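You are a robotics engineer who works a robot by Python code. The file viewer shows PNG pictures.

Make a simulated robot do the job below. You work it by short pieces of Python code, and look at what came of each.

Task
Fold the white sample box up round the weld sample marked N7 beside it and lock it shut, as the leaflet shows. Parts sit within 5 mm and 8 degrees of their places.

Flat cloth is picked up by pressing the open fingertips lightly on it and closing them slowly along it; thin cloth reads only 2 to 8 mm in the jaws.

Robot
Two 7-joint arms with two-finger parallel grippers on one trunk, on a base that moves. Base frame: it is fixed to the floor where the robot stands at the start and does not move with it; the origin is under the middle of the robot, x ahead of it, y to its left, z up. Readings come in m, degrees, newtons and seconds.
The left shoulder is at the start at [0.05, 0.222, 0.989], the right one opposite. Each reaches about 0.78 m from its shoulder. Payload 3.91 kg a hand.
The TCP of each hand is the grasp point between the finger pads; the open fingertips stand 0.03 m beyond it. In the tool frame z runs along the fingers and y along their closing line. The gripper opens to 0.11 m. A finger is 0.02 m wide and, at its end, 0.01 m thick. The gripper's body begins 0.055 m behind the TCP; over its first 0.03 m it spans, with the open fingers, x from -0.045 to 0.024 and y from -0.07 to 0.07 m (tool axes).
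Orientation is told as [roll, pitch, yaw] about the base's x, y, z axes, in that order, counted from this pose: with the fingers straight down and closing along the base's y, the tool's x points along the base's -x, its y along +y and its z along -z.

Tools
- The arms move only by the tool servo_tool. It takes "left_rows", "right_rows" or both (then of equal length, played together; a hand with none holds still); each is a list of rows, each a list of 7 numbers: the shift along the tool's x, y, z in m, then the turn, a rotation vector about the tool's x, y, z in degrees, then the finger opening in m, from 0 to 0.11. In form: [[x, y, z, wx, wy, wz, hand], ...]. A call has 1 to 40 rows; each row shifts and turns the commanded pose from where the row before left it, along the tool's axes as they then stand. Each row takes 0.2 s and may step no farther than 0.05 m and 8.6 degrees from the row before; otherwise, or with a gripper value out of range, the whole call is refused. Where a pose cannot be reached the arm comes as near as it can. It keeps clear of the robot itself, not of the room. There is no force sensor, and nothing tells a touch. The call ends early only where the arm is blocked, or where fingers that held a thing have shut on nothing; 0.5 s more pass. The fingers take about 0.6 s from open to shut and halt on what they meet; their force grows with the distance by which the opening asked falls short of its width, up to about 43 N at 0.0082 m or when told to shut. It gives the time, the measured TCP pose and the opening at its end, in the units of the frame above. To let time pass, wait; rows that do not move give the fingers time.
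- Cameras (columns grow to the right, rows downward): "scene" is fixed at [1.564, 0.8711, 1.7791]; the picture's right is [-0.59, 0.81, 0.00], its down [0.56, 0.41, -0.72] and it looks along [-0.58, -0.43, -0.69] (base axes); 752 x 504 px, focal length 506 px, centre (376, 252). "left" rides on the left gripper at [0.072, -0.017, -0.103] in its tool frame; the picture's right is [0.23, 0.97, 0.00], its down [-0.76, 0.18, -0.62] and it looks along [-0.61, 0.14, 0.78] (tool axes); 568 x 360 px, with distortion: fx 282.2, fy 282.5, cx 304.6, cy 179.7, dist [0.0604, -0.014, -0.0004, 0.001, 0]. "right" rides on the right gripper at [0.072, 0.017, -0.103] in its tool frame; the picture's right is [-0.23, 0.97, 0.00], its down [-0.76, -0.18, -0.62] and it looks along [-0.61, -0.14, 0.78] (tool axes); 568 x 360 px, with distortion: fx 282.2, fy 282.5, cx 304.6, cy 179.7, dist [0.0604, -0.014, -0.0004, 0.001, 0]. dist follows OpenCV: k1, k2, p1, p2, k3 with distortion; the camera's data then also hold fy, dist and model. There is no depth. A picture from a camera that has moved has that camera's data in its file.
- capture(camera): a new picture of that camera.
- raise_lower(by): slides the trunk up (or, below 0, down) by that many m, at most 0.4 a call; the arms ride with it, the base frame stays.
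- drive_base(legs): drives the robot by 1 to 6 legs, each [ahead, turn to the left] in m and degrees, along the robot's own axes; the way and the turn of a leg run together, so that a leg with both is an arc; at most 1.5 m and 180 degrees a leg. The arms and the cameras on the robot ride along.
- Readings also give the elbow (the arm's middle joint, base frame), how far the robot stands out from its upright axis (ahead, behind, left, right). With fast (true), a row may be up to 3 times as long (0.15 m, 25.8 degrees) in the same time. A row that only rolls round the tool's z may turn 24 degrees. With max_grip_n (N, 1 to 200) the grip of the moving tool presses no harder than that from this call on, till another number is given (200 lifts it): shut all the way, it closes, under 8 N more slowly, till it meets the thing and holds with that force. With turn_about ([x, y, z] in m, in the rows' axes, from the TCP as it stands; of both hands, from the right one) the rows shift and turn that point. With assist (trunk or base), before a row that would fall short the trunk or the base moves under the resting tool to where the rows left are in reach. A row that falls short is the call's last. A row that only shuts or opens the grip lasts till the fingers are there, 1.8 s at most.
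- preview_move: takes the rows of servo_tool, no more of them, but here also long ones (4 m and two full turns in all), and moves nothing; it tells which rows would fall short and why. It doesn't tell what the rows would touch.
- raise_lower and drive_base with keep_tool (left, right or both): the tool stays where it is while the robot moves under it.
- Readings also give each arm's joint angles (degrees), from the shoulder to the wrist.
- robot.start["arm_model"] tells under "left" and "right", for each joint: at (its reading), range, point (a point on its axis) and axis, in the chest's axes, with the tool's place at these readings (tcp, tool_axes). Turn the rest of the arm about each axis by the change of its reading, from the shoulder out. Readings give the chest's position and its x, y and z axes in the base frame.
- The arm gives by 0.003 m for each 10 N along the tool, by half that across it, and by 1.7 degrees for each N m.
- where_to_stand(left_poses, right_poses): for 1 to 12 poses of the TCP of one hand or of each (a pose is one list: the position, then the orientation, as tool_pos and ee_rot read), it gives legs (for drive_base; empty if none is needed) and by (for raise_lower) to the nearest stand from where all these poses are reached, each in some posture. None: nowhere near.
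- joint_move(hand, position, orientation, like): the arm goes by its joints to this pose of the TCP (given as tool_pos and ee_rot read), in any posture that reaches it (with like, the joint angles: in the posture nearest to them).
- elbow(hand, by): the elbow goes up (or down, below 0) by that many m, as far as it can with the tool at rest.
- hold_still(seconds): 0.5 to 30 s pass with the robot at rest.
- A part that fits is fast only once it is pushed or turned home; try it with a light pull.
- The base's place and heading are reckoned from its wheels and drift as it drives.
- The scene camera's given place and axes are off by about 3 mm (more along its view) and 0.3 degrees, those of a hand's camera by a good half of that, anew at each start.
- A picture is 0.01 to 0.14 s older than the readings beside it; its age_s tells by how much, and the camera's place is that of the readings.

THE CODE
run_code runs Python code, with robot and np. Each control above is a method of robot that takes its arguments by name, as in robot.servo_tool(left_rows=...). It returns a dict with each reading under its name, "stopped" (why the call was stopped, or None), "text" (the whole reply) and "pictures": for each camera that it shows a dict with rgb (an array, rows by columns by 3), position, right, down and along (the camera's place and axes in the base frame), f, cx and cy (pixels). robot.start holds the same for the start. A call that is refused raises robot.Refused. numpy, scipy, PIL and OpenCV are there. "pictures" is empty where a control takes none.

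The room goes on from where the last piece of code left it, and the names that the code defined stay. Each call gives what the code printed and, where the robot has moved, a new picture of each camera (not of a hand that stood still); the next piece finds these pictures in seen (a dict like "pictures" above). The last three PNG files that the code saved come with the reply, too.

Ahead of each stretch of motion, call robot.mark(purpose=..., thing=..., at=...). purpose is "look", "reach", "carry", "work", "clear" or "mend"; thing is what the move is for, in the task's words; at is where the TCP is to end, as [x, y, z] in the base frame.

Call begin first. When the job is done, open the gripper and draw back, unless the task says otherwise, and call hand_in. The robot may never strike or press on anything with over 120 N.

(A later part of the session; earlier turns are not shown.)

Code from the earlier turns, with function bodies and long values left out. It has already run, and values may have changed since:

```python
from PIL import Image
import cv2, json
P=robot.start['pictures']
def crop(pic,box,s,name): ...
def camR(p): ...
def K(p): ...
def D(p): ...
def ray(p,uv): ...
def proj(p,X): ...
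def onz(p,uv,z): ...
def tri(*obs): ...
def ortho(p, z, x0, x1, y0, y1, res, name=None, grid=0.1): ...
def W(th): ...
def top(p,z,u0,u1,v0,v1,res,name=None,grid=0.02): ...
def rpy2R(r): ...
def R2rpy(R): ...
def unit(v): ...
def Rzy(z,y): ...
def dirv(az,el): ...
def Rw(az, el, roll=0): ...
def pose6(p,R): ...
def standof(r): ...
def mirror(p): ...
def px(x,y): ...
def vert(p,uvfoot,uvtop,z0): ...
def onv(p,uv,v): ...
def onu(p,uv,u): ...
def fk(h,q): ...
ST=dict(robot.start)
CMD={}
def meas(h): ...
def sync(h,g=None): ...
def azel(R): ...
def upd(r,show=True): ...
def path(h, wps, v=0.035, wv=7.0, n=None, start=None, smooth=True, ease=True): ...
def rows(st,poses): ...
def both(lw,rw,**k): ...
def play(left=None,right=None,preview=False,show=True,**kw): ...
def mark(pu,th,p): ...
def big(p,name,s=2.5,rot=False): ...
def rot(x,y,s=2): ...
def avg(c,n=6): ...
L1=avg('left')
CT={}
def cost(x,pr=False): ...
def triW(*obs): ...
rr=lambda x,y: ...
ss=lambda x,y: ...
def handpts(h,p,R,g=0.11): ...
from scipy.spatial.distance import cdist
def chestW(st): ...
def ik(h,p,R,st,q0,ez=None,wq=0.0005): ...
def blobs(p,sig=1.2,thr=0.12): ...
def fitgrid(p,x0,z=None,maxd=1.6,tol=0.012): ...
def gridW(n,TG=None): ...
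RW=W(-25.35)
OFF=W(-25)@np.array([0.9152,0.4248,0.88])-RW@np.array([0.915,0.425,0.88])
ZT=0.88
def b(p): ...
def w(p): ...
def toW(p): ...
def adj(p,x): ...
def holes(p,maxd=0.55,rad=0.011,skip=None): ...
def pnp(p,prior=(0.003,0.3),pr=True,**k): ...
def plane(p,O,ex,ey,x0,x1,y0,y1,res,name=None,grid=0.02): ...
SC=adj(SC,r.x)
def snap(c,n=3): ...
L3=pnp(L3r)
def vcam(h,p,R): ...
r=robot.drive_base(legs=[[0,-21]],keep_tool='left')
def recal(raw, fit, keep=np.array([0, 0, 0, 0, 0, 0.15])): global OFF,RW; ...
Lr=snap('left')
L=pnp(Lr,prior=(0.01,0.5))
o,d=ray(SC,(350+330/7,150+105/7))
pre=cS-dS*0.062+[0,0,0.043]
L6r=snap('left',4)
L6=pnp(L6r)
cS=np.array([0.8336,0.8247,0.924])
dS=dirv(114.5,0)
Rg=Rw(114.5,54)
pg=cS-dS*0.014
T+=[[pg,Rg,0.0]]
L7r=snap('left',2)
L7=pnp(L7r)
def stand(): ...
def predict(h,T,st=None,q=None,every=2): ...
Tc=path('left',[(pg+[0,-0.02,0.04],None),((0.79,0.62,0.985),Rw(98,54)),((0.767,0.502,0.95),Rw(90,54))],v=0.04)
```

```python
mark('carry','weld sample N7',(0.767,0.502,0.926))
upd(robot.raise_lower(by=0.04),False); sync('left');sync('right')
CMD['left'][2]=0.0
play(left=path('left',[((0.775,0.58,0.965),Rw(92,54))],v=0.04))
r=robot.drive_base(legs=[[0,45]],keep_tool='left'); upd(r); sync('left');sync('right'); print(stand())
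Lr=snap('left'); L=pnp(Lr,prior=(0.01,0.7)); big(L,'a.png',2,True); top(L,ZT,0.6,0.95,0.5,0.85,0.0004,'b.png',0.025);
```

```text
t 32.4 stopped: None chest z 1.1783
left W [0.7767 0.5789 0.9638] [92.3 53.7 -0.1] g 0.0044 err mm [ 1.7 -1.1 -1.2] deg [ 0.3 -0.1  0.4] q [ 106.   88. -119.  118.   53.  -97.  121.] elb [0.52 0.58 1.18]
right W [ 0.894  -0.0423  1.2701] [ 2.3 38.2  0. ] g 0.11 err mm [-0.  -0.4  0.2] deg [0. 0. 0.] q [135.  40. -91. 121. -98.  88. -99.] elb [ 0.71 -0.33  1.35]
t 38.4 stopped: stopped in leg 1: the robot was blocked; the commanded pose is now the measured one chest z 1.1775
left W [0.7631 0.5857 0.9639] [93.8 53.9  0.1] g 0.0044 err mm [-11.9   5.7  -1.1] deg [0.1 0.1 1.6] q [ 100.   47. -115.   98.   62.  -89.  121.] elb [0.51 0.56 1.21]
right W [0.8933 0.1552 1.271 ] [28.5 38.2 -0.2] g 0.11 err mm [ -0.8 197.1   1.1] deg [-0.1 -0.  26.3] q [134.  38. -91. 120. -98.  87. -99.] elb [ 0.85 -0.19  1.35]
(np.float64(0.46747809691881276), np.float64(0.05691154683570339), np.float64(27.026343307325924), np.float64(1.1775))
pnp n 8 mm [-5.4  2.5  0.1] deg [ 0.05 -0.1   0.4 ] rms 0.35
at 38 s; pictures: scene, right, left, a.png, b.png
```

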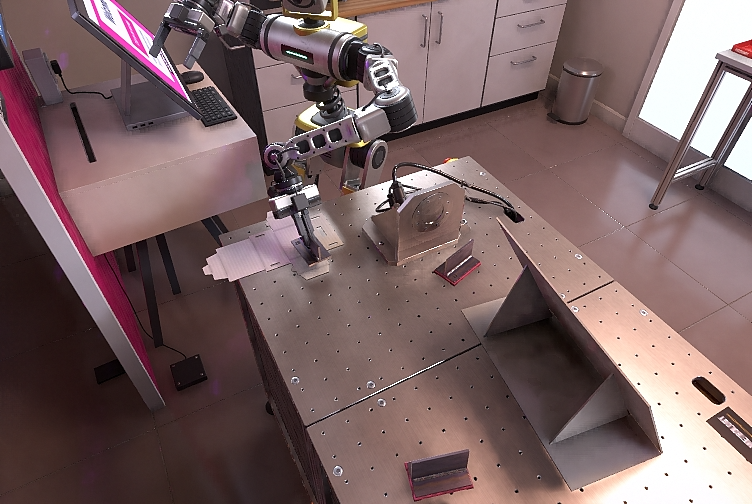

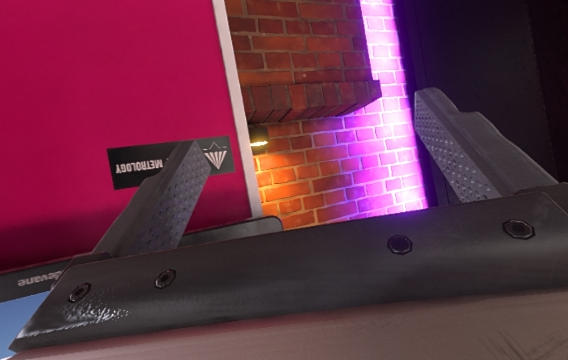

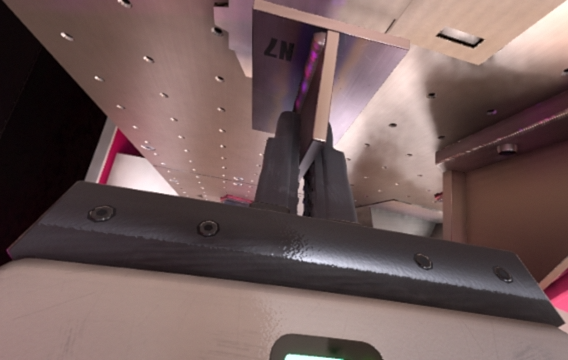

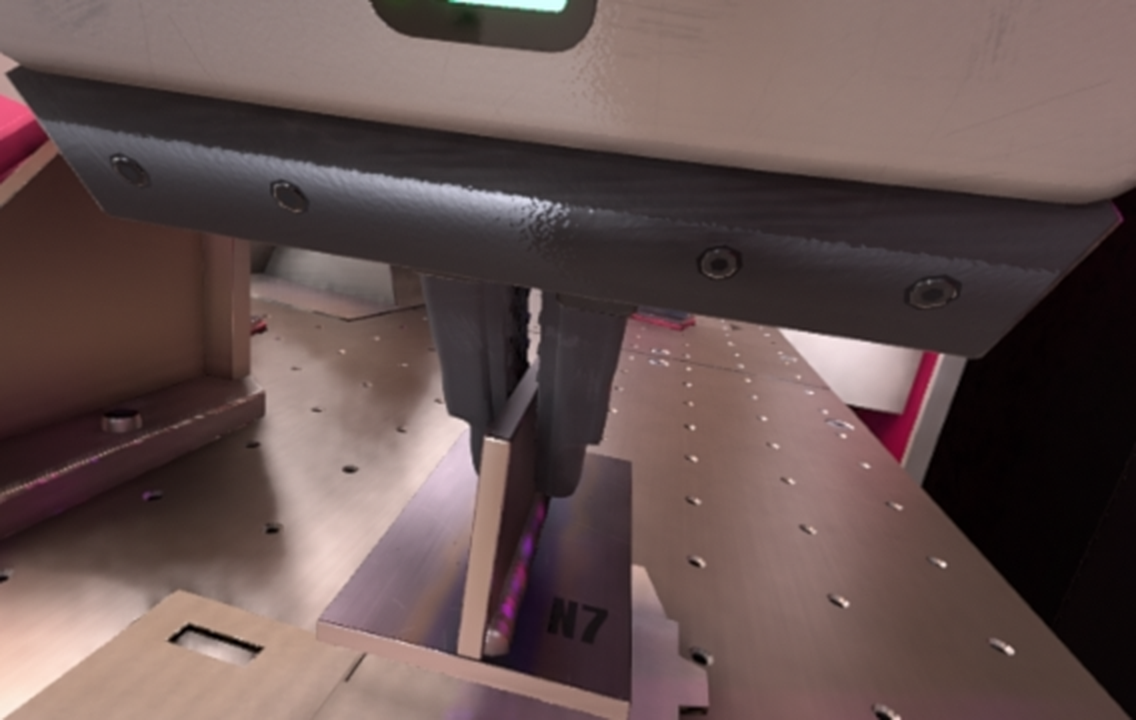

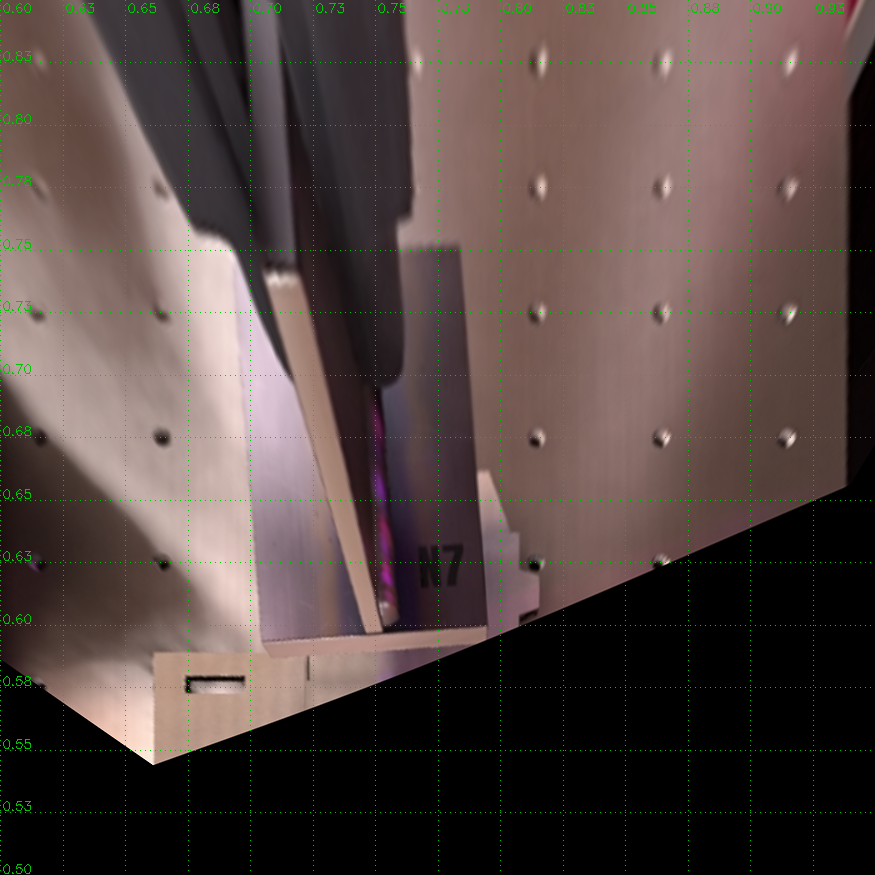

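```python
S=snap('scene',4)
for nm,(x0,y0,x1,y1) in dict(desk=(60,150,270,260),keyboard=(180,70,240,130),leg=(140,250,190,350),blank=(200,225,285,285),table=(270,340,480,440)).items():
    f=lambda p: cv2.Laplacian(cv2.GaussianBlur(p['rgb'][y0:y1,x0:x1].mean(2),(0,0),0.8),-1)
    print(nm,np.round(cv2.phaseCorrelate(f(SC),f(S),cv2.createHanningWindow((x1-x0,y1-y0),cv2.CV_64F))[0],2))
recal(Lr,L); print(CMD['left'][0],azel(CMD['left'][1]))
# sample in the hand
for uv in [rot(318,622),rot(630,702),rot(631,462)]: print(onz(L7,uv,ZT+0.004), L7['tool'][1].T@(onz(L7,uv,ZT+0.004)-L7['tool'][0]))
print(r['text'])
```

```text
desk [-0.05  0.09]
keyboard [-0.05  0.01]
leg [-0.07 -0.02]
blank [-0.03  0.02]
table [ 0.07 -0.04]
[0.7572 0.5881 0.9639] [94.  53.9  0.1]
[0.8278 0.7667 0.884 ] [0.053  0.0292 0.0117]
[0.8817 0.7919 0.884 ] [ 0.0523 -0.0304  0.0123]
[0.8399 0.8824 0.884 ] [-0.0285 -0.0295  0.0706]
time_s: 38.4
left_tool_pos: [0.9385, 0.2115, 0.9639]
left_ee_rot: [0.1, -36.1, 68.7]
left_gripper_width: 0.0044
left_joint angles: [100.1, 47.1, -115.2, 98.2, 62.4, -89.0, 121.0]
left_elbow: [0.6954, 0.2928, 1.2097]
right_tool_pos: [0.8754, -0.2338, 1.271]
right_ee_rot: [-0.2, -51.8, 3.9]
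right_gripper_width: 0.11
right_joint angles: [133.9, 38.2, -90.8, 119.8, -98.1, 86.9, -99.4]
right_elbow: [0.6898, -0.5261, 1.3471]
trunk travel left (down, up): [-0.42, 0.063]
robot x, y, heading: [0.4461, -0.1444, 1.8]
stands out: [0.55, 0.293, 0.499, 0.449]
chest position: [0.4478, -0.1438, 1.1775]
chest axes: [[0.9993, 0.0374, -0.0004], [-0.0374, 0.9993, 0.0003], [0.0004, -0.0003, 1.0]]
stopped in leg 1: the robot was blocked; the commanded pose is now the measured one
at 38 s; pictures: none, as the robot has not moved
```

```python
Rp=Rw(90,54); pp=np.array([0.767,0.5162,0.8857])-Rp@np.array([0.01225,-0.00015,0.04115]); print(pp)
mark('carry','weld sample N7',pp)
CMD['left'][2]=0.0
T=path('left',[(pp+[0,0.002,0.012],Rp)],v=0.035)+[[pp+[0,0,0.005],Rp,0],[pp,Rp,0]]
play(left=T)
Lr=snap('left'); L=pnp(Lr); S=snap('scene')
top(L,ZT+0.0016,0.66,0.88,0.43,0.68,0.00025,'a.png'); top(S,ZT+0.0035,0.66,0.88,0.36,0.68,0.0003,'b.png');
print([onz(L,uv,ZT+0.0056) for uv in [rot(318,622),rot(630,702),rot(631,462)]])
# finger tip corners in the tool frame, from two openings
def shifted(h,dy): return vcam(h,np.array([0,-dy,0]),np.eye(3))
for nm,s,u1,u2 in [('+y near',1,(533,583),(402,558)),('+y far',1,(560,517),(437,490)),('-y near',-1,(783,638),(937,673))]:
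    print(nm,tri((shifted('left',s*0.0255),rot(*u1,2.5)),(shifted('left',s*0.055),rot(*u2,2.5))))
Image.fromarray(np.hstack([cv2.resize(L6['rgb'][90:220,180:420],None,fx=6,fy=6,interpolation=cv2.INTER_CUBIC)])).point(lambda v:255*(v/255)**0.6).save('c.png')
```

```text
[0.7669 0.5019 0.9262]
t 39.0 stopped: stopped in row 1 (right hand): the arm was blocked; the commanded pose is now the measured one chest z 1.1775
left W [0.7503 0.5925 0.9631] [94.7 54.  -0. ] g 0.0044 err mm [-16.6  90.6  36.9] deg [ 0.  -0.   4.7] q [ 100.   47. -115.   98.   62.  -89.  121.] elb [0.5  0.56 1.21]
right W [0.8876 0.1633 1.2697] [29.6 38.1  0. ] g 0.11 err mm [-1.7  5.2 -1.3] deg [ 0.2 -0.   0.8] q [134.  38. -91. 120. -98.  87. -99.] elb [ 0.85 -0.18  1.35]
time_s: 39.0
left_tool_pos: [0.9341, 0.2185, 0.9631]
left_ee_rot: [0.0, -36.0, 69.6]
left_gripper_width: 0.0044
left_joint angles: [100.1, 47.1, -115.2, 98.0, 62.5, -89.0, 121.0]
left_elbow: [0.6911, 0.2959, 1.2067]
right_tool_pos: [0.8761, -0.2284, 1.2697]
right_ee_rot: [0.0, -51.9, 4.5]
right_gripper_width: 0.11
right_joint angles: [133.8, 38.3, -90.8, 120.0, -98.2, 86.8, -99.2]
right_elbow: [0.6958, -0.5236, 1.3474]
left joints allow a turn about the tool's z of: [300.0, -50.0]
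trunk travel left (down, up): [-0.42, 0.063]
robot x, y, heading: [0.4475, -0.144, 2.7]
stands out: [0.55, 0.293, 0.5, 0.448]
chest position: [0.4475, -0.1435, 1.1775]
chest axes: [[0.9988, 0.0496, -0.0001], [-0.0496, 0.9988, -0.0001], [0.0001, 0.0001, 1.0]]
stopped in row 1 (right hand): the arm was blocked; the commanded pose is now the measured one
Traceback (most recent call last):
  File "code33", line 6, in <module>
    play(left=T)
    ~~~~^^^^^^^^
  File "code10", line 68, in play
    raise RuntimeError('stopped: '+str(r['stopped']))
RuntimeError: stopped: stopped in row 1 (right hand): the arm was blocked; the commanded pose is now the measured one
at 39 s; pictures: scene, right, left
```

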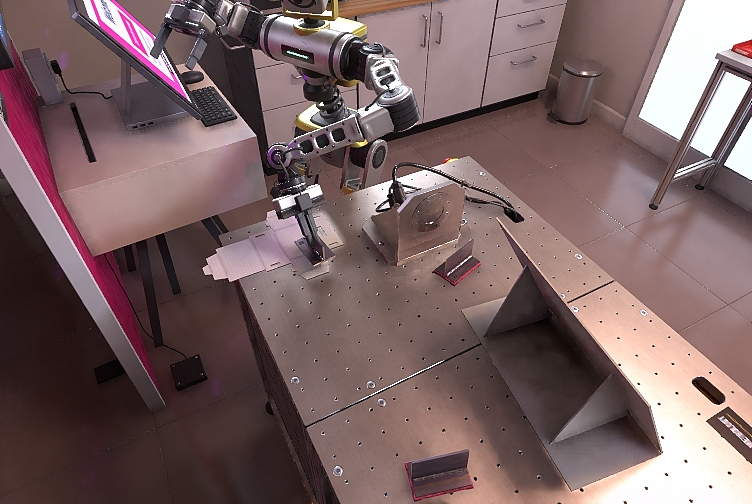

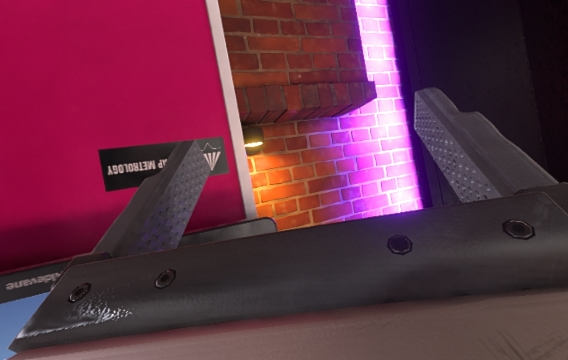

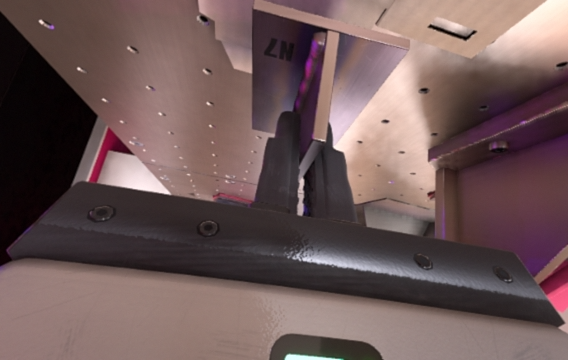

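```python
r=upd(robot.hold_still(seconds=0.5)); print(ST['robot x, y, heading'],stand())
S=snap('scene'); crop(S,(130,0,430,230),5,'a.png')
```

```text
t 39.5 stopped: None chest z 1.1775
left W [0.7503 0.5925 0.9629] [94.9 54.   0.1] g 0.0044 err mm [ 0.   0.  -0.2] deg [-0.   0.1  0.1] q [ 100.   47. -115.   98.   62.  -89.  121.] elb [0.5  0.56 1.21]
right W [0.8876 0.1637 1.2698] [29.5 38.3 -0.2] g 0.11 err mm [-1.6  5.5 -1.2] deg [-0.   0.1  0.7] q [134.  38. -91. 120. -98.  87. -99.] elb [ 0.85 -0.18  1.35]
[0.4475, -0.144, 2.7] (np.float64(0.4635399599677142), np.float64(0.058259858216116775), np.float64(27.97689346467717), np.float64(1.1775))
at 39 s; pictures: scene, a.png
```

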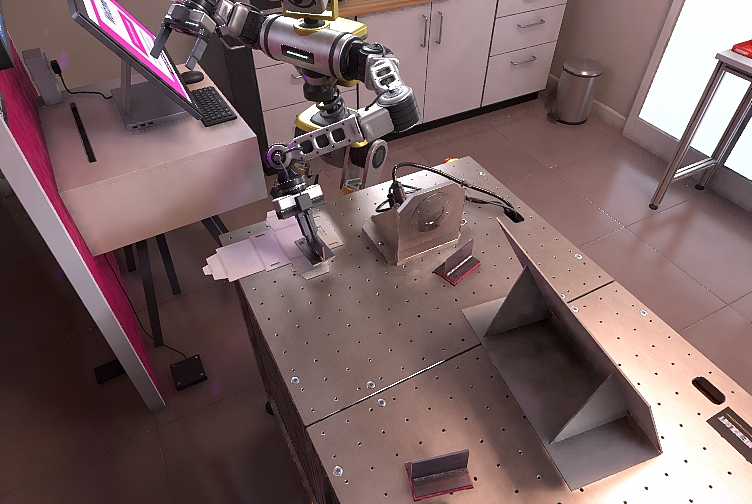

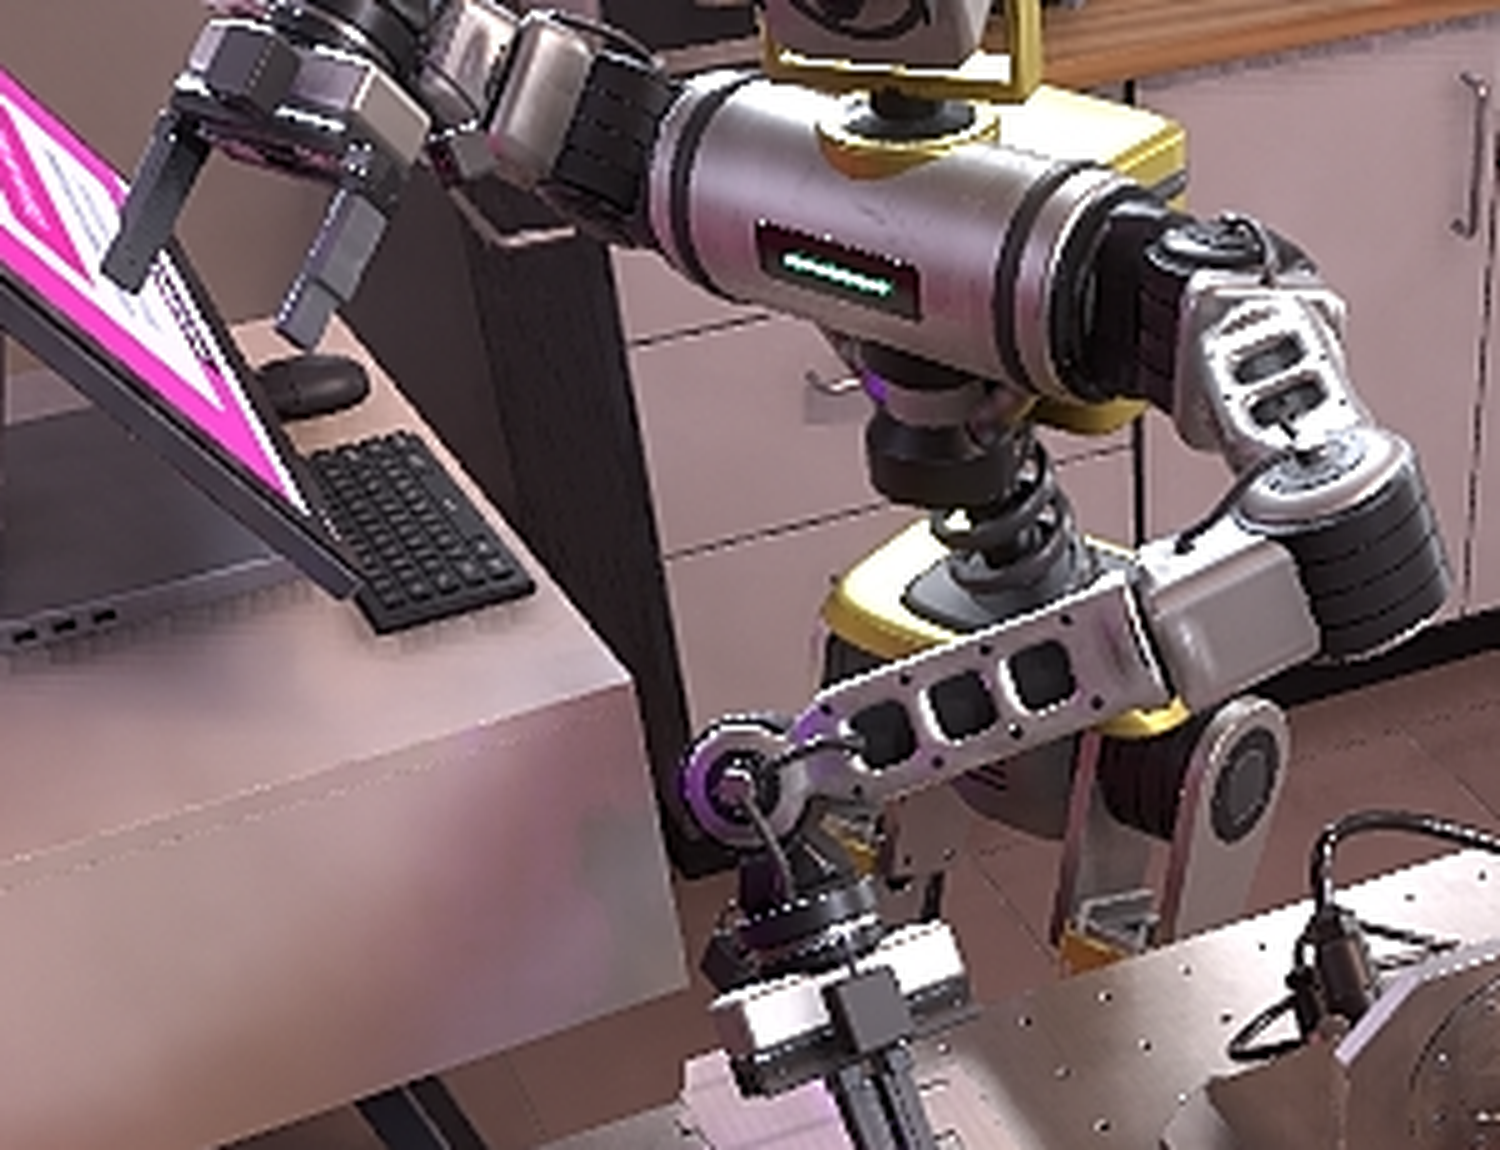

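```python
mark('mend','weld sample N7',(0.778,0.577,0.963))
r=robot.drive_base(legs=[[0,-3]]); upd(r,False); sync('left');sync('right'); upd(r); print(ST['robot x, y, heading'],stand())
Lr=snap('left'); L=pnp(Lr,prior=(0.006,0.5)); top(L,ZT+0.0016,0.6,0.95,0.5,0.85,0.0004,'b.png',0.025);
```

```text
t 40.4 stopped: None chest z 1.1785
left W [0.7773 0.5767 0.9638] [91.9 54.   0.1] g 0.0044 err mm [0. 0. 0.] deg [0. 0. 0.] q [ 100.   47. -115.   98.   62.  -89.  121.] elb [0.52 0.56 1.21]
right W [0.8932 0.1424 1.2704] [26.7 38.1 -0.1] g 0.11 err mm [0. 0. 0.] deg [0. 0. 0.] q [134.  38. -91. 120. -98.  87. -99.] elb [ 0.84 -0.2   1.35]
[0.4461, -0.1478, 0.1] (np.float64(0.4635399599677142), np.float64(0.058259858216116775), np.float64(24.990704749236702), np.float64(1.1785))
pnp n 11 mm [3.3 0.8 0.1] deg [0.18 0.03 0.43] rms 0.27
at 40 s; pictures: scene, right, left, b.png
```

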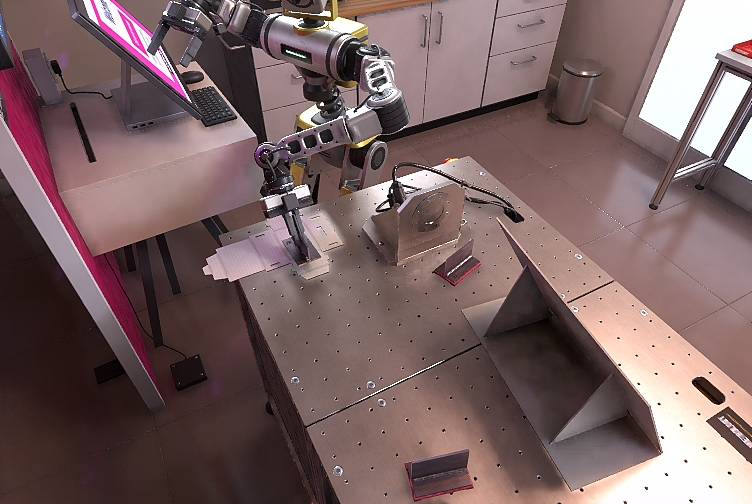

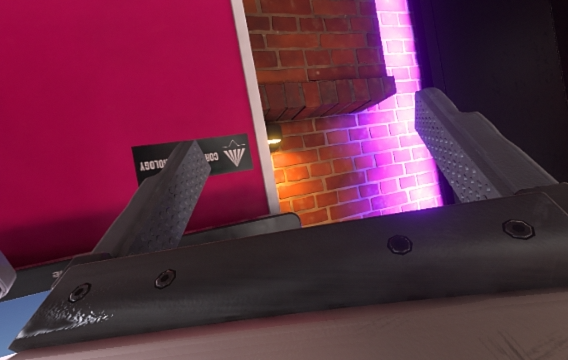

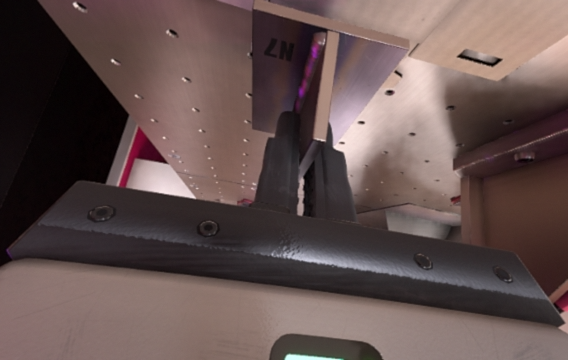

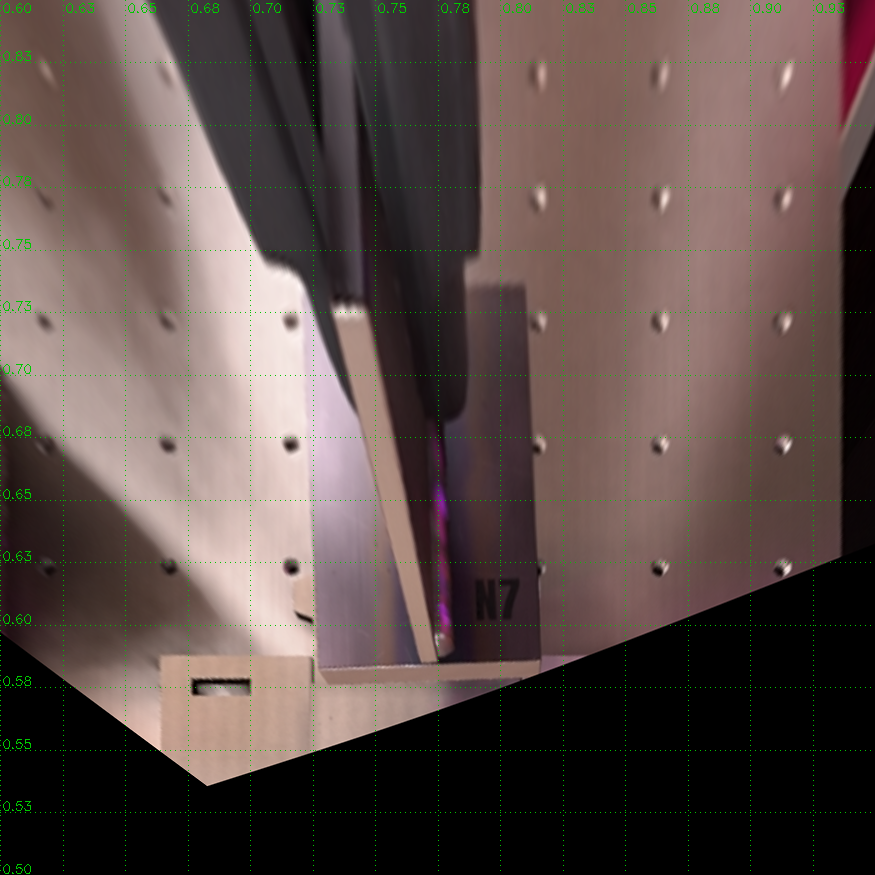

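```python
recal(Lr,L)
mark('carry','weld sample N7',pp)
CMD['left'][2]=0.0
T=path('left',[(pp+[0,0.002,0.012],Rp)],v=0.035)+[[pp+[0,0,0.005],Rp,0],[pp,Rp,0]]
play(left=T)
Lr=snap('left'); L=pnp(Lr); S=snap('scene')
top(L,ZT+0.0016,0.66,0.88,0.43,0.68,0.00025,'a.png'); top(S,ZT+0.0035,0.66,0.88,0.36,0.68,0.0003,'b.png');
print([onz(L,uv,ZT+0.0056) for uv in [rot(318,622),rot(630,702),rot(631,462)]])
def shifted(h,dy): return vcam(h,np.array([0,-dy,0]),np.eye(3))
for nm,s,u1,u2 in [('+y near',1,(533,583),(402,558)),('+y far',1,(560,517),(437,490)),('-y near',-1,(783,638),(937,673))]:
    print(nm,tri((shifted('left',s*0.0255),rot(*u1,2.5)),(shifted('left',s*0.055),rot(*u2,2.5))))
Image.fromarray(np.hstack([cv2.resize(L6['rgb'][90:220,180:420],None,fx=6,fy=6,interpolation=cv2.INTER_CUBIC)])).point(lambda v:255*(v/255)**0.6).save('c.png')
```

```text
t 41.8 stopped: None chest z 1.176
left W [0.7663 0.5021 0.9267] [90.5 54.3  0.1] g 0.0044 err mm [-0.5  0.2  0.5] deg [-0.3  0.1  0.4] q [  96.   42. -116.  108.   61.  -92.  135.] elb [0.55 0.54 1.19]
right W [0.8971 0.1429 1.27  ] [26.9 38.1 -0.2] g 0.11 err mm [-1.  -0.8 -0.4] deg [-0.1 -0.  -0.1] q [ 134.   38.  -91.  120.  -98.   87. -100.] elb [ 0.84 -0.2   1.35]
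too few holes
[array([0.7385, 0.4656, 0.8856]), array([0.7974, 0.4663, 0.8856]), array([0.7965, 0.5644, 0.8856])]
+y near (array([ 0.0086, -0.0006,  0.0315]), [array([ 0.1, -0.5]), array([-0.1,  0.5])])
+y far (array([-0.0081, -0.0015,  0.0297]), [array([-0.1,  0.5]), array([ 0.1, -0.5])])
-y near (array([ 0.0087, -0.0025,  0.031 ]), [array([-0. , -0.1]), array([-0.,  0.])])
at 42 s; pictures: scene, left, a.png, b.png, c.png
```

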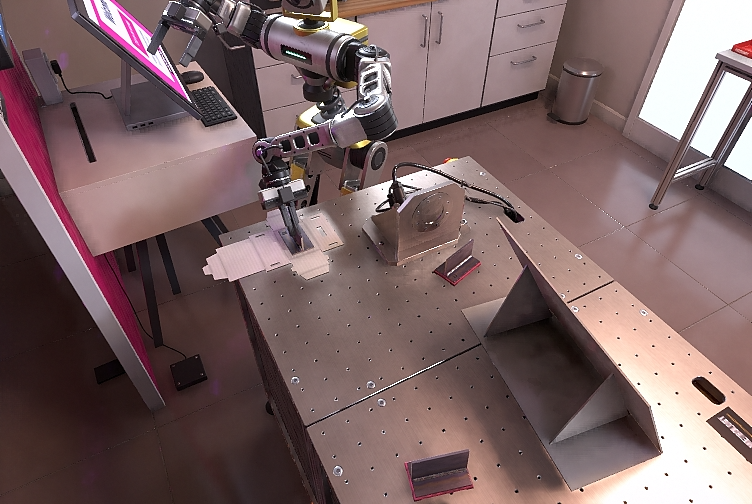

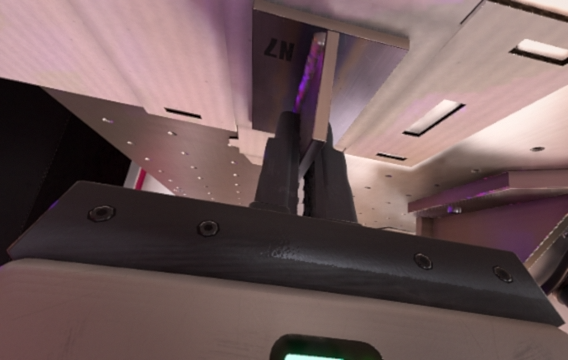

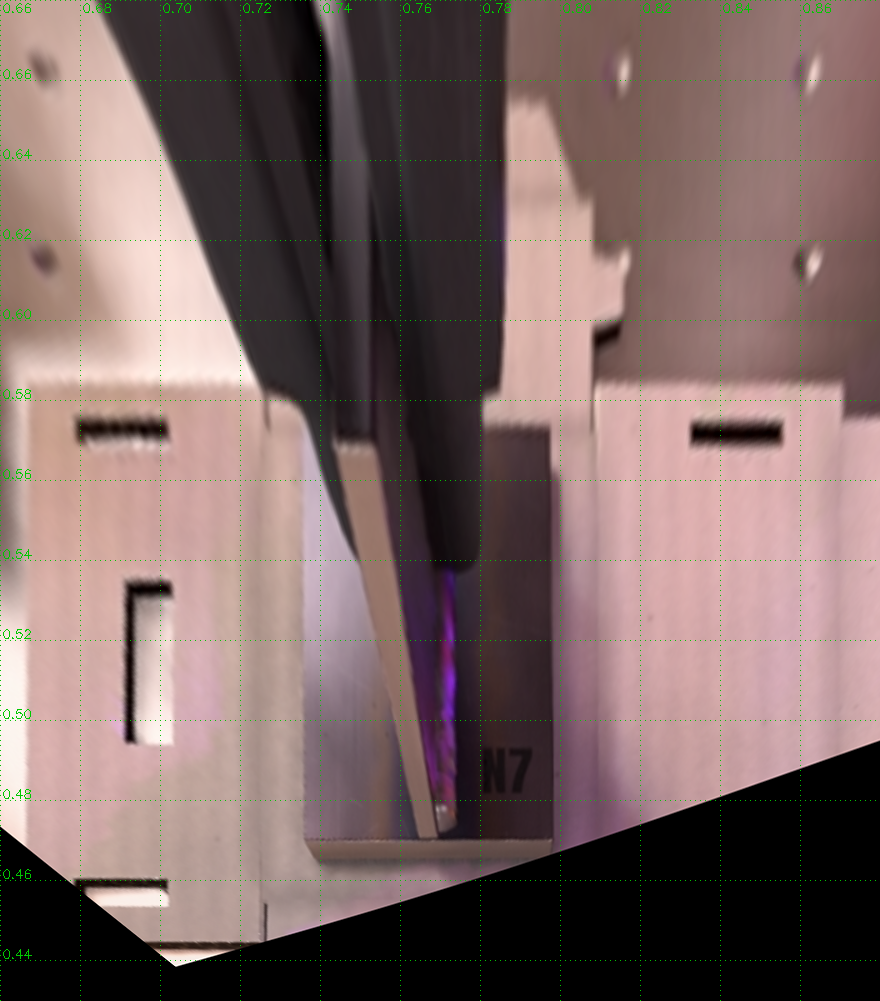

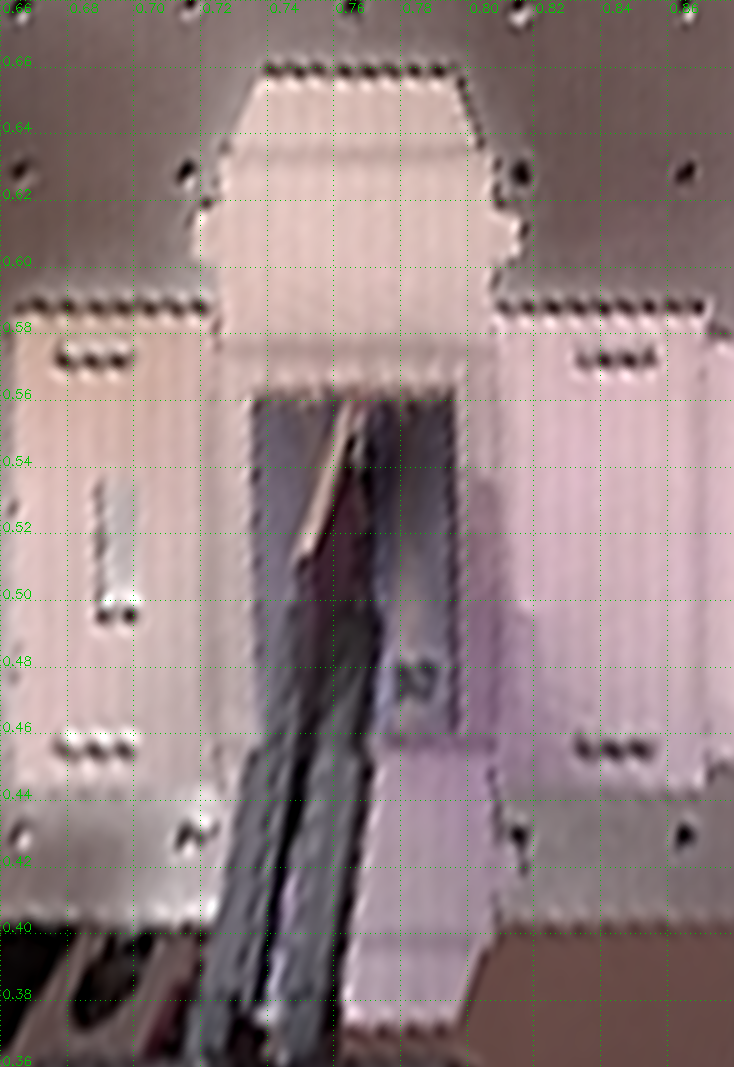

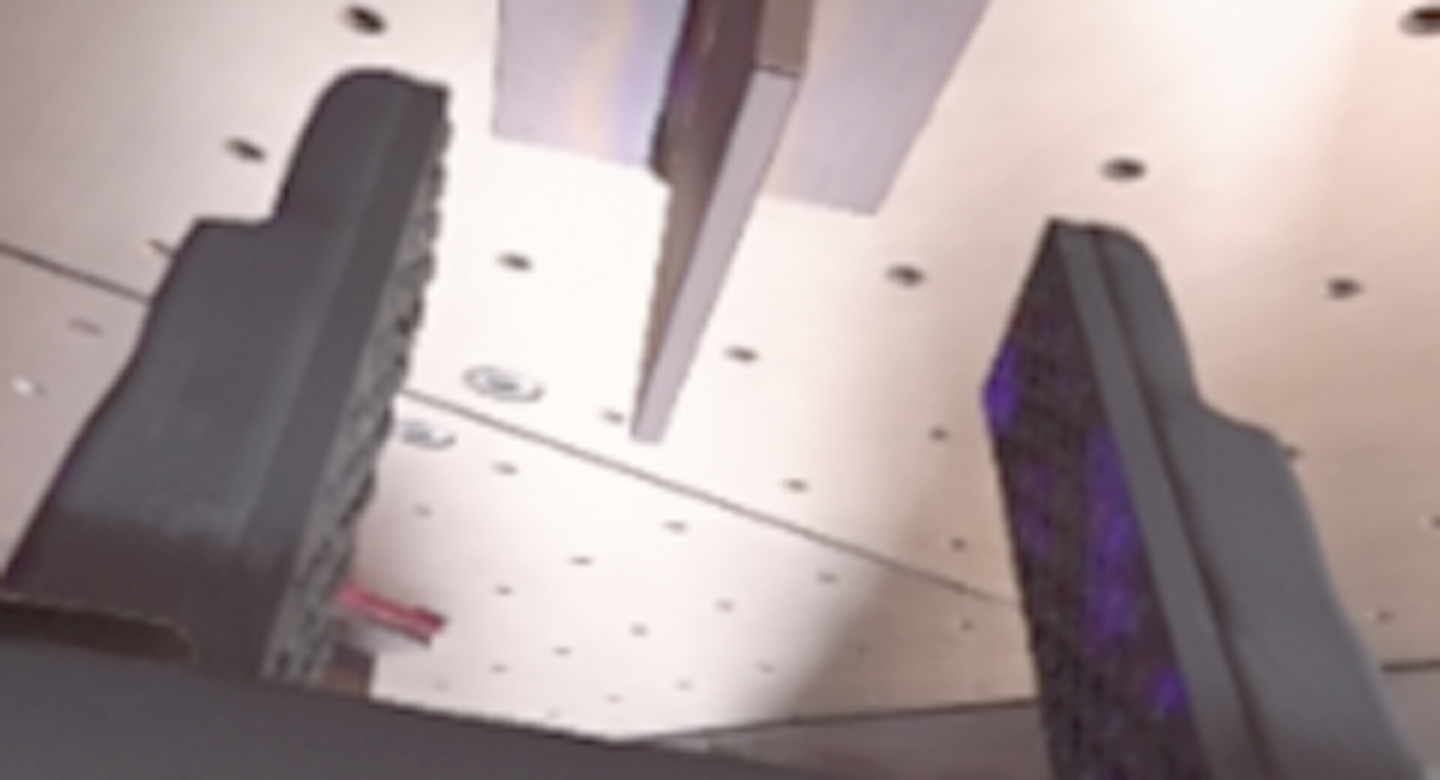

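```python
def tcp(tip,R,off=(0,0,0.03)): return np.array(tip,float)-R@np.array(off,float)
RF=Rw(90,66); CN=np.array([0.0085,-0.0015,0.0305])
hov=tcp((0.767,0.624,ZT+0.012),RF,CN)
TL=[[pp,Rp,0.035]]+path('left',[((0.766,0.545,0.945),Rw(90,58),0.075),((0.7655,0.59,0.94),RF,0.098),(hov,RF,0.098)],start=[pp,Rp,0.035],v=0.03)
predict('left',TL)
RN=Rw(85,42); 
TR=path('right',[((0.81,0.26,1.03),Rw(70,42),0.04),(tcp((0.767,0.345,0.885),RN),RN,0.02)],v=0.045)
predict('right',TR)
play(left=TL,right=TR,preview=True)
print([np.round(p+R@CT['left'][0],3) for p,R,g in TL])
```

```text
0 [0.767 0.502 0.926] [  96.   42. -116.  108.   61.  -92.  135.] 0.0 elb [0.55 0.55 1.19] wrist [0.77 0.39 1.08]
2 [0.766 0.537 0.944] [  99.   48. -115.  105.   63.  -89.  126.] 0.0 elb [0.52 0.56 1.2 ] wrist [0.77 0.43 1.1 ]
4 [0.766 0.587 0.941] [  99.   53. -113.   96.   70.  -81.  111.] 0.0 elb [0.49 0.57 1.2 ] wrist [0.77 0.51 1.11]
6 [0.766 0.619 0.923] [  96.   54. -114.   90.   70.  -77.  106.] 0.0 elb [0.49 0.57 1.19] wrist [0.77 0.54 1.1 ]
0 [0.891 0.153 1.25 ] [ 132.   38.  -91.  122. -100.   84.  -99.] 0.0 elb [ 0.85 -0.2   1.34] wrist [0.76 0.08 1.37]
2 [0.864 0.188 1.177] [ 123.   36.  -95.  130. -110.   74.  -98.] 0.0 elb [ 0.87 -0.18  1.31] wrist [0.76 0.09 1.3 ]
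4 [0.837 0.224 1.104] [ 113.   32. -100.  132. -123.   64.  -99.] 0.0 elb [ 0.89 -0.15  1.28] wrist [0.76 0.1  1.23]
6 [0.81  0.26  1.031] [ 103.   27. -106.  128. -136.   54. -103.] 0.0 elb [ 0.9  -0.11  1.23] wrist [0.76 0.13 1.16]
8 [0.784 0.296 0.958] [  92.   19. -110.  119. -148.   47. -105.] 0.0 elb [ 0.9  -0.07  1.18] wrist [0.76 0.16 1.08]
10 [0.765 0.323 0.905] [  85.   13. -114.  110. -153.   40. -108.] 0.0 elb [ 0.89 -0.04  1.14] wrist [0.75 0.18 1.03]
11 rows: every row is in reach
[array([0.784, 0.383, 0.967]), array([0.784, 0.396, 0.978]), array([0.783, 0.421, 0.992]), array([0.783, 0.449, 0.999]), array([0.783, 0.479, 1.004]), array([0.782, 0.502, 0.995]), array([0.783, 0.512, 0.988])]
at 42 s; pictures: scene
```

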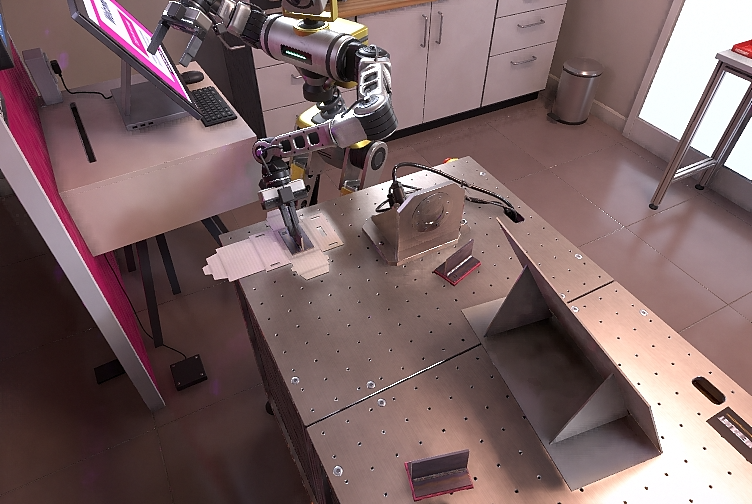

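```python
def mondist(p):
    a=np.array([0.8435,0.975]);c=np.array([1.08,1.33]);t=np.clip((p[[0,2]]-a)@(c-a)/((c-a)@(c-a)),0,1)
    return np.hypot(np.linalg.norm(p[[0,2]]-a-t*(c-a)),max(0,p[1]+0.05))
def predict(h,T,st=None,q=None,every=3):
    st=st or stand(); q=np.array(ST[h+'_joint angles']) if q is None else q
    for i,(p,R,g) in enumerate(T):
        q,e,pts=ik(h,p,R,st,q,wq=0.01)
        seg=np.r_[np.linspace(pts[1],pts[3],6),np.linspace(pts[3],pts[5],8)]
        cl=min(mondist(x) for x in seg) if h=='right' else cdist(seg,[[0.525,0.605,1.085],[0.48,0.56,1.09],[0.55,0.715,1.085],[0.586,0.715,1.05]]).min()
        if i%every==0 or i==len(T)-1: print(i,np.round(p,3),np.round(q),round(e,3),'elb',np.round(pts[3],2),'clear',round(cl,3))
    return q
for ez in (1.40,1.43):
    q,e,pts=ik('right',CMD['right'][0],CMD['right'][1],stand(),np.array(ST['right_joint angles']),ez); print(q,e,pts[3]); predict('right',TR,q=q,every=5)
```

```text
[ 152.9758   34.7728 -112.0091  119.3541  -89.3879   70.6393  -98.4426] 2.4465560836682834e-07 [ 0.7861 -0.2118  1.3998]
0 [0.891 0.153 1.25 ] [ 151.   35. -112.  122.  -92.   68.  -97.] 0.0 elb [ 0.79 -0.21  1.4 ] clear 0.276
5 [0.824 0.242 1.067] [ 123.   24. -118.  130. -131.   47.  -88.] 0.0 elb [ 0.87 -0.12  1.32] clear 0.171
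10 [0.765 0.323 0.905] [  94.    8. -123.  110. -159.   36.  -92.] 0.0 elb [ 0.89 -0.02  1.19] clear 0.085
[ 162.864    30.4083 -123.1823  119.357   -83.7736   60.9765  -99.0739] 2.9377858713224605e-05 [ 0.7475 -0.2097  1.4262]
0 [0.891 0.153 1.25 ] [ 161.   30. -123.  122.  -87.   58.  -97.] 0.0 elb [ 0.75 -0.21  1.42] clear 0.3
5 [0.824 0.242 1.067] [ 130.   21. -124.  130. -132.   42.  -81.] 0.0 elb [ 0.85 -0.11  1.35] clear 0.2
10 [0.765 0.323 0.905] [  98.    5. -127.  110. -162.   34.  -84.] 0.0 elb [ 0.88 -0.01  1.21] clear 0.103
at 42 s; pictures: none, as the robot has not moved
```

```python
st=stand()
for nm,tip in [('near start',(0.767,0.385,0.868)),('near end',(0.767,0.46,0.93)),('squeeze',(0.767,0.52,0.92)),('lid',(0.955,0.47,0.868)),('flap',(0.81,0.49,1.04))]:
    for az,el in [(70,45),(70,58),(90,45),(90,58)]:
        R=Rw(az,el); out=[]
        for ez in (1.15,1.22,1.30):
            q,e,pts=ik('right',tcp(tip,R),R,st,np.array([95,8,-120,100,-130,40,-90.]),ez)
            out.append(f"q2 {q[1]:.0f} q3 {q[2]:.0f} q4 {q[3]:.0f} q5 {q[4]:.0f} q6 {q[5]:.0f} e{e:.2f} z{pts[3][2]:.2f} c{mondist(pts[3]):.2f}")
        print(nm,az,el,' | '.join(out))
```

```text
near start 70 45 q2 -2 q3 -117 q4 100 q5 -150 q6 51 e0.00 z1.15 c0.11 | q2 -12 q3 -130 q4 100 q5 -150 q6 42 e0.00 z1.22 c0.18 | q2 -23 q3 -141 q4 100 q5 -155 q6 35 e0.00 z1.27 c0.26
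near start 70 58 q2 -4 q3 -110 q4 92 q5 -126 q6 55 e0.00 z1.15 c0.12 | q2 -11 q3 -124 q4 92 q5 -119 q6 40 e0.00 z1.22 c0.18 | q2 -23 q3 -137 q4 92 q5 -114 q6 24 e0.00 z1.28 c0.27
near start 90 45 q2 5 q3 -116 q4 97 q5 -141 q6 31 e0.00 z1.15 c0.08 | q2 -5 q3 -132 q4 97 q5 -157 q6 22 e0.00 z1.22 c0.15 | q2 -8 q3 -135 q4 97 q5 -164 q6 20 e0.00 z1.23 c0.17
near start 90 58 q2 1 q3 -109 q4 91 q5 -114 q6 44 e0.00 z1.15 c0.10 | q2 -7 q3 -125 q4 91 q5 -106 q6 28 e0.00 z1.22 c0.16 | q2 -23 q3 -144 q4 91 q5 -106 q6 5 e0.00 z1.29 c0.27
near end 70 45 q2 -10 q3 -103 q4 85 q5 -136 q6 54 e0.00 z1.15 c0.15 | q2 -15 q3 -118 q4 85 q5 -128 q6 42 e0.00 z1.22 c0.20 | q2 -23 q3 -129 q4 85 q5 -125 q6 30 e0.00 z1.27 c0.26
near end 70 58 q2 -14 q3 -97 q4 74 q5 -118 q6 62 e0.00 z1.15 c0.17 | q2 -19 q3 -114 q4 74 q5 -100 q6 46 e0.00 z1.22 c0.22 | q2 -23 q3 -123 q4 74 q5 -88 q6 37 e0.00 z1.26 c0.26
near end 90 45 q2 -4 q3 -103 q4 83 q5 -119 q6 38 e0.00 z1.15 c0.12 | q2 -10 q3 -119 q4 83 q5 -114 q6 23 e0.00 z1.22 c0.18 | q2 -23 q3 -139 q4 83 q5 -147 q6 5 e0.00 z1.28 c0.27
near end 90 58 q2 -11 q3 -96 q4 72 q5 -105 q6 53 e0.00 z1.15 c0.15 | q2 -15 q3 -115 q4 72 q5 -84 q6 37 e0.00 z1.22 c0.20 | q2 -23 q3 -132 q4 72 q5 -54 q6 23 e0.00 z1.27 c0.26
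squeeze 70 45 q2 -22 q3 -107 q4 64 q5 -127 q6 46 e0.00 z1.15 c0.21 | q2 -23 q3 -110 q4 64 q5 -125 q6 43 e0.00 z1.16 c0.22 | q2 -23 q3 -110 q4 64 q5 -125 q6 43 e0.00 z1.16 c0.22
squeeze 70 58 q2 -23 q3 -90 q4 56 q5 -123 q6 57 e0.10 z1.12 c0.20 | q2 -23 q3 -90 q4 56 q5 -123 q6 57 e0.10 z1.12 c0.20 | q2 -23 q3 -90 q4 56 q5 -123 q6 57 e0.10 z1.12 c0.20
squeeze 90 45 q2 -17 q3 -106 q4 62 q5 -105 q6 32 e0.00 z1.15 c0.18 | q2 -23 q3 -125 q4 62 q5 -85 q6 18 e0.00 z1.21 c0.23 | q2 -23 q3 -125 q4 62 q5 -85 q6 18 e0.00 z1.21 c0.23
squeeze 90 58 q2 -23 q3 -90 q4 49 q5 -106 q6 53 e0.04 z1.12 c0.20 | q2 -23 q3 -90 q4 49 q5 -106 q6 53 e0.04 z1.12 c0.20 | q2 -23 q3 -91 q4 49 q5 -105 q6 53 e0.04 z1.13 c0.21
lid 70 45 q2 -13 q3 -127 q4 45 q5 -83 q6 19 e0.00 z1.15 c0.16 | q2 -18 q3 -143 q4 45 q5 -58 q6 12 e0.00 z1.17 c0.19 | q2 -20 q3 -147 q4 45 q5 -47 q6 11 e0.00 z1.17 c0.20
lid 70 58 q2 -19 q3 -106 q4 29 q5 -90 q6 42 e0.06 z1.12 c0.18 | q2 -19 q3 -106 q4 29 q5 -90 q6 42 e0.06 z1.12 c0.18 | q2 -19 q3 -106 q4 29 q5 -89 q6 42 e0.06 z1.12 c0.18
lid 90 45 q2 -8 q3 -118 q4 48 q5 -90 q6 17 e0.22 z1.13 c0.13 | q2 -8 q3 -118 q4 48 q5 -90 q6 17 e0.22 z1.13 c0.13 | q2 -8 q3 -118 q4 48 q5 -90 q6 17 e0.22 z1.13 c0.13
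lid 90 58 q2 -13 q3 -116 q4 42 q5 -90 q6 31 e0.30 z1.14 c0.16 | q2 -13 q3 -116 q4 42 q5 -90 q6 31 e0.30 z1.14 c0.16 | q2 -13 q3 -116 q4 42 q5 -90 q6 31 e0.30 z1.14 c0.16
flap 70 45 q2 -12 q3 -79 q4 74 q5 -129 q6 65 e0.00 z1.15 c0.16 | q2 -11 q3 -97 q4 74 q5 -114 q6 52 e0.00 z1.22 c0.19 | q2 -17 q3 -119 q4 74 q5 -92 q6 33 e0.00 z1.30 c0.26
flap 70 58 q2 -21 q3 -68 q4 58 q5 -125 q6 79 e0.00 z1.15 c0.20 | q2 -18 q3 -92 q4 58 q5 -98 q6 64 e0.00 z1.22 c0.22 | q2 -23 q3 -118 q4 58 q5 -63 q6 46 e0.00 z1.29 c0.28
flap 90 45 q2 -7 q3 -78 q4 71 q5 -110 q6 56 e0.00 z1.15 c0.14 | q2 -7 q3 -98 q4 71 q5 -91 q6 41 e0.00 z1.22 c0.17 | q2 -13 q3 -121 q4 71 q5 -57 q6 23 e0.00 z1.29 c0.23
flap 90 58 q2 -16 q3 -87 q4 55 q5 -91 q6 62 e0.01 z1.20 c0.20 | q2 -16 q3 -88 q4 55 q5 -90 q6 61 e0.01 z1.21 c0.20 | q2 -16 q3 -89 q4 55 q5 -89 q6 61 e0.01 z1.21 c0.20
at 42 s; pictures: none, as the robot has not moved
```

```python
RN=Rw(75,47); pN=tcp((0.767,0.352,0.885),RN)
mark('reach','sample box, end walls',hov)
upd(robot.elbow(hand='right',by=0.05)); 
TR=path('right',[((0.80,0.27,1.03),Rw(62,46),0.04),(pN,RN,0.02)],v=0.045)
predict('right',TR,every=5)
play(left=TL,right=TR)
Lr=snap('left'); L=pnp(Lr); Rr=snap('right')
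top(L,ZT+0.002,0.69,0.85,0.56,0.70,0.00015,'a.png',0.01); big(L,'b.png',2,True); big(Rr,'c.png',2,True)
```

```text
t 42.8 stopped: None chest z 1.1787
left W [0.7663 0.5021 0.9267] [90.5 54.3  0.1] g 0.0044 err mm [-0.5  0.2  0.5] deg [-0.3  0.1  0.4] q [  96.   42. -116.  108.   61.  -92.  135.] elb [0.55 0.55 1.19]
right W [0.897  0.1426 1.2695] [26.9 38.1 -0.2] g 0.11 err mm [-1.  -1.1 -0.9] deg [-0.1 -0.  -0.1] q [ 151.   36. -110.  120.  -91.   72.  -98.] elb [ 0.79 -0.21  1.39]
0 [0.889 0.154 1.251] [ 149.   35. -110.  122.  -92.   70.  -96.] 0.0 elb [ 0.8  -0.2   1.39] clear 0.269
5 [0.815 0.249 1.071] [ 125.   18. -115.  128. -122.   54.  -83.] 0.0 elb [ 0.86 -0.09  1.34] clear 0.188
10 [0.762 0.332 0.907] [  98.   -0. -124.  108. -148.   44.  -85.] 0.0 elb [0.87 0.02 1.21] clear 0.128
t 45.4 stopped: None chest z 1.1789
left W [0.7653 0.6199 0.9215] [89.3 66.  -0.7] g 0.0968 err mm [-0.2  0.5 -1.8] deg [ 0.  -0.3 -0.1] q [  95.   54. -113.   90.   69.  -76.  106.] elb [0.49 0.57 1.19]
right W [0.7612 0.3323 0.9065] [74.8 47.  -0.1] g 0.0199 err mm [-0.5  0.1 -0.4] deg [-0.  -0.1 -0.2] q [  99.   -0. -124.  108. -149.   44.  -84.] elb [0.87 0.02 1.21]
pnp n 8 mm [-0.7 -0.8  2.9] deg [ 0.18 -0.02  0.17] rms 0.38
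at 45 s; pictures: scene, right, left, a.png, b.png, c.png
```

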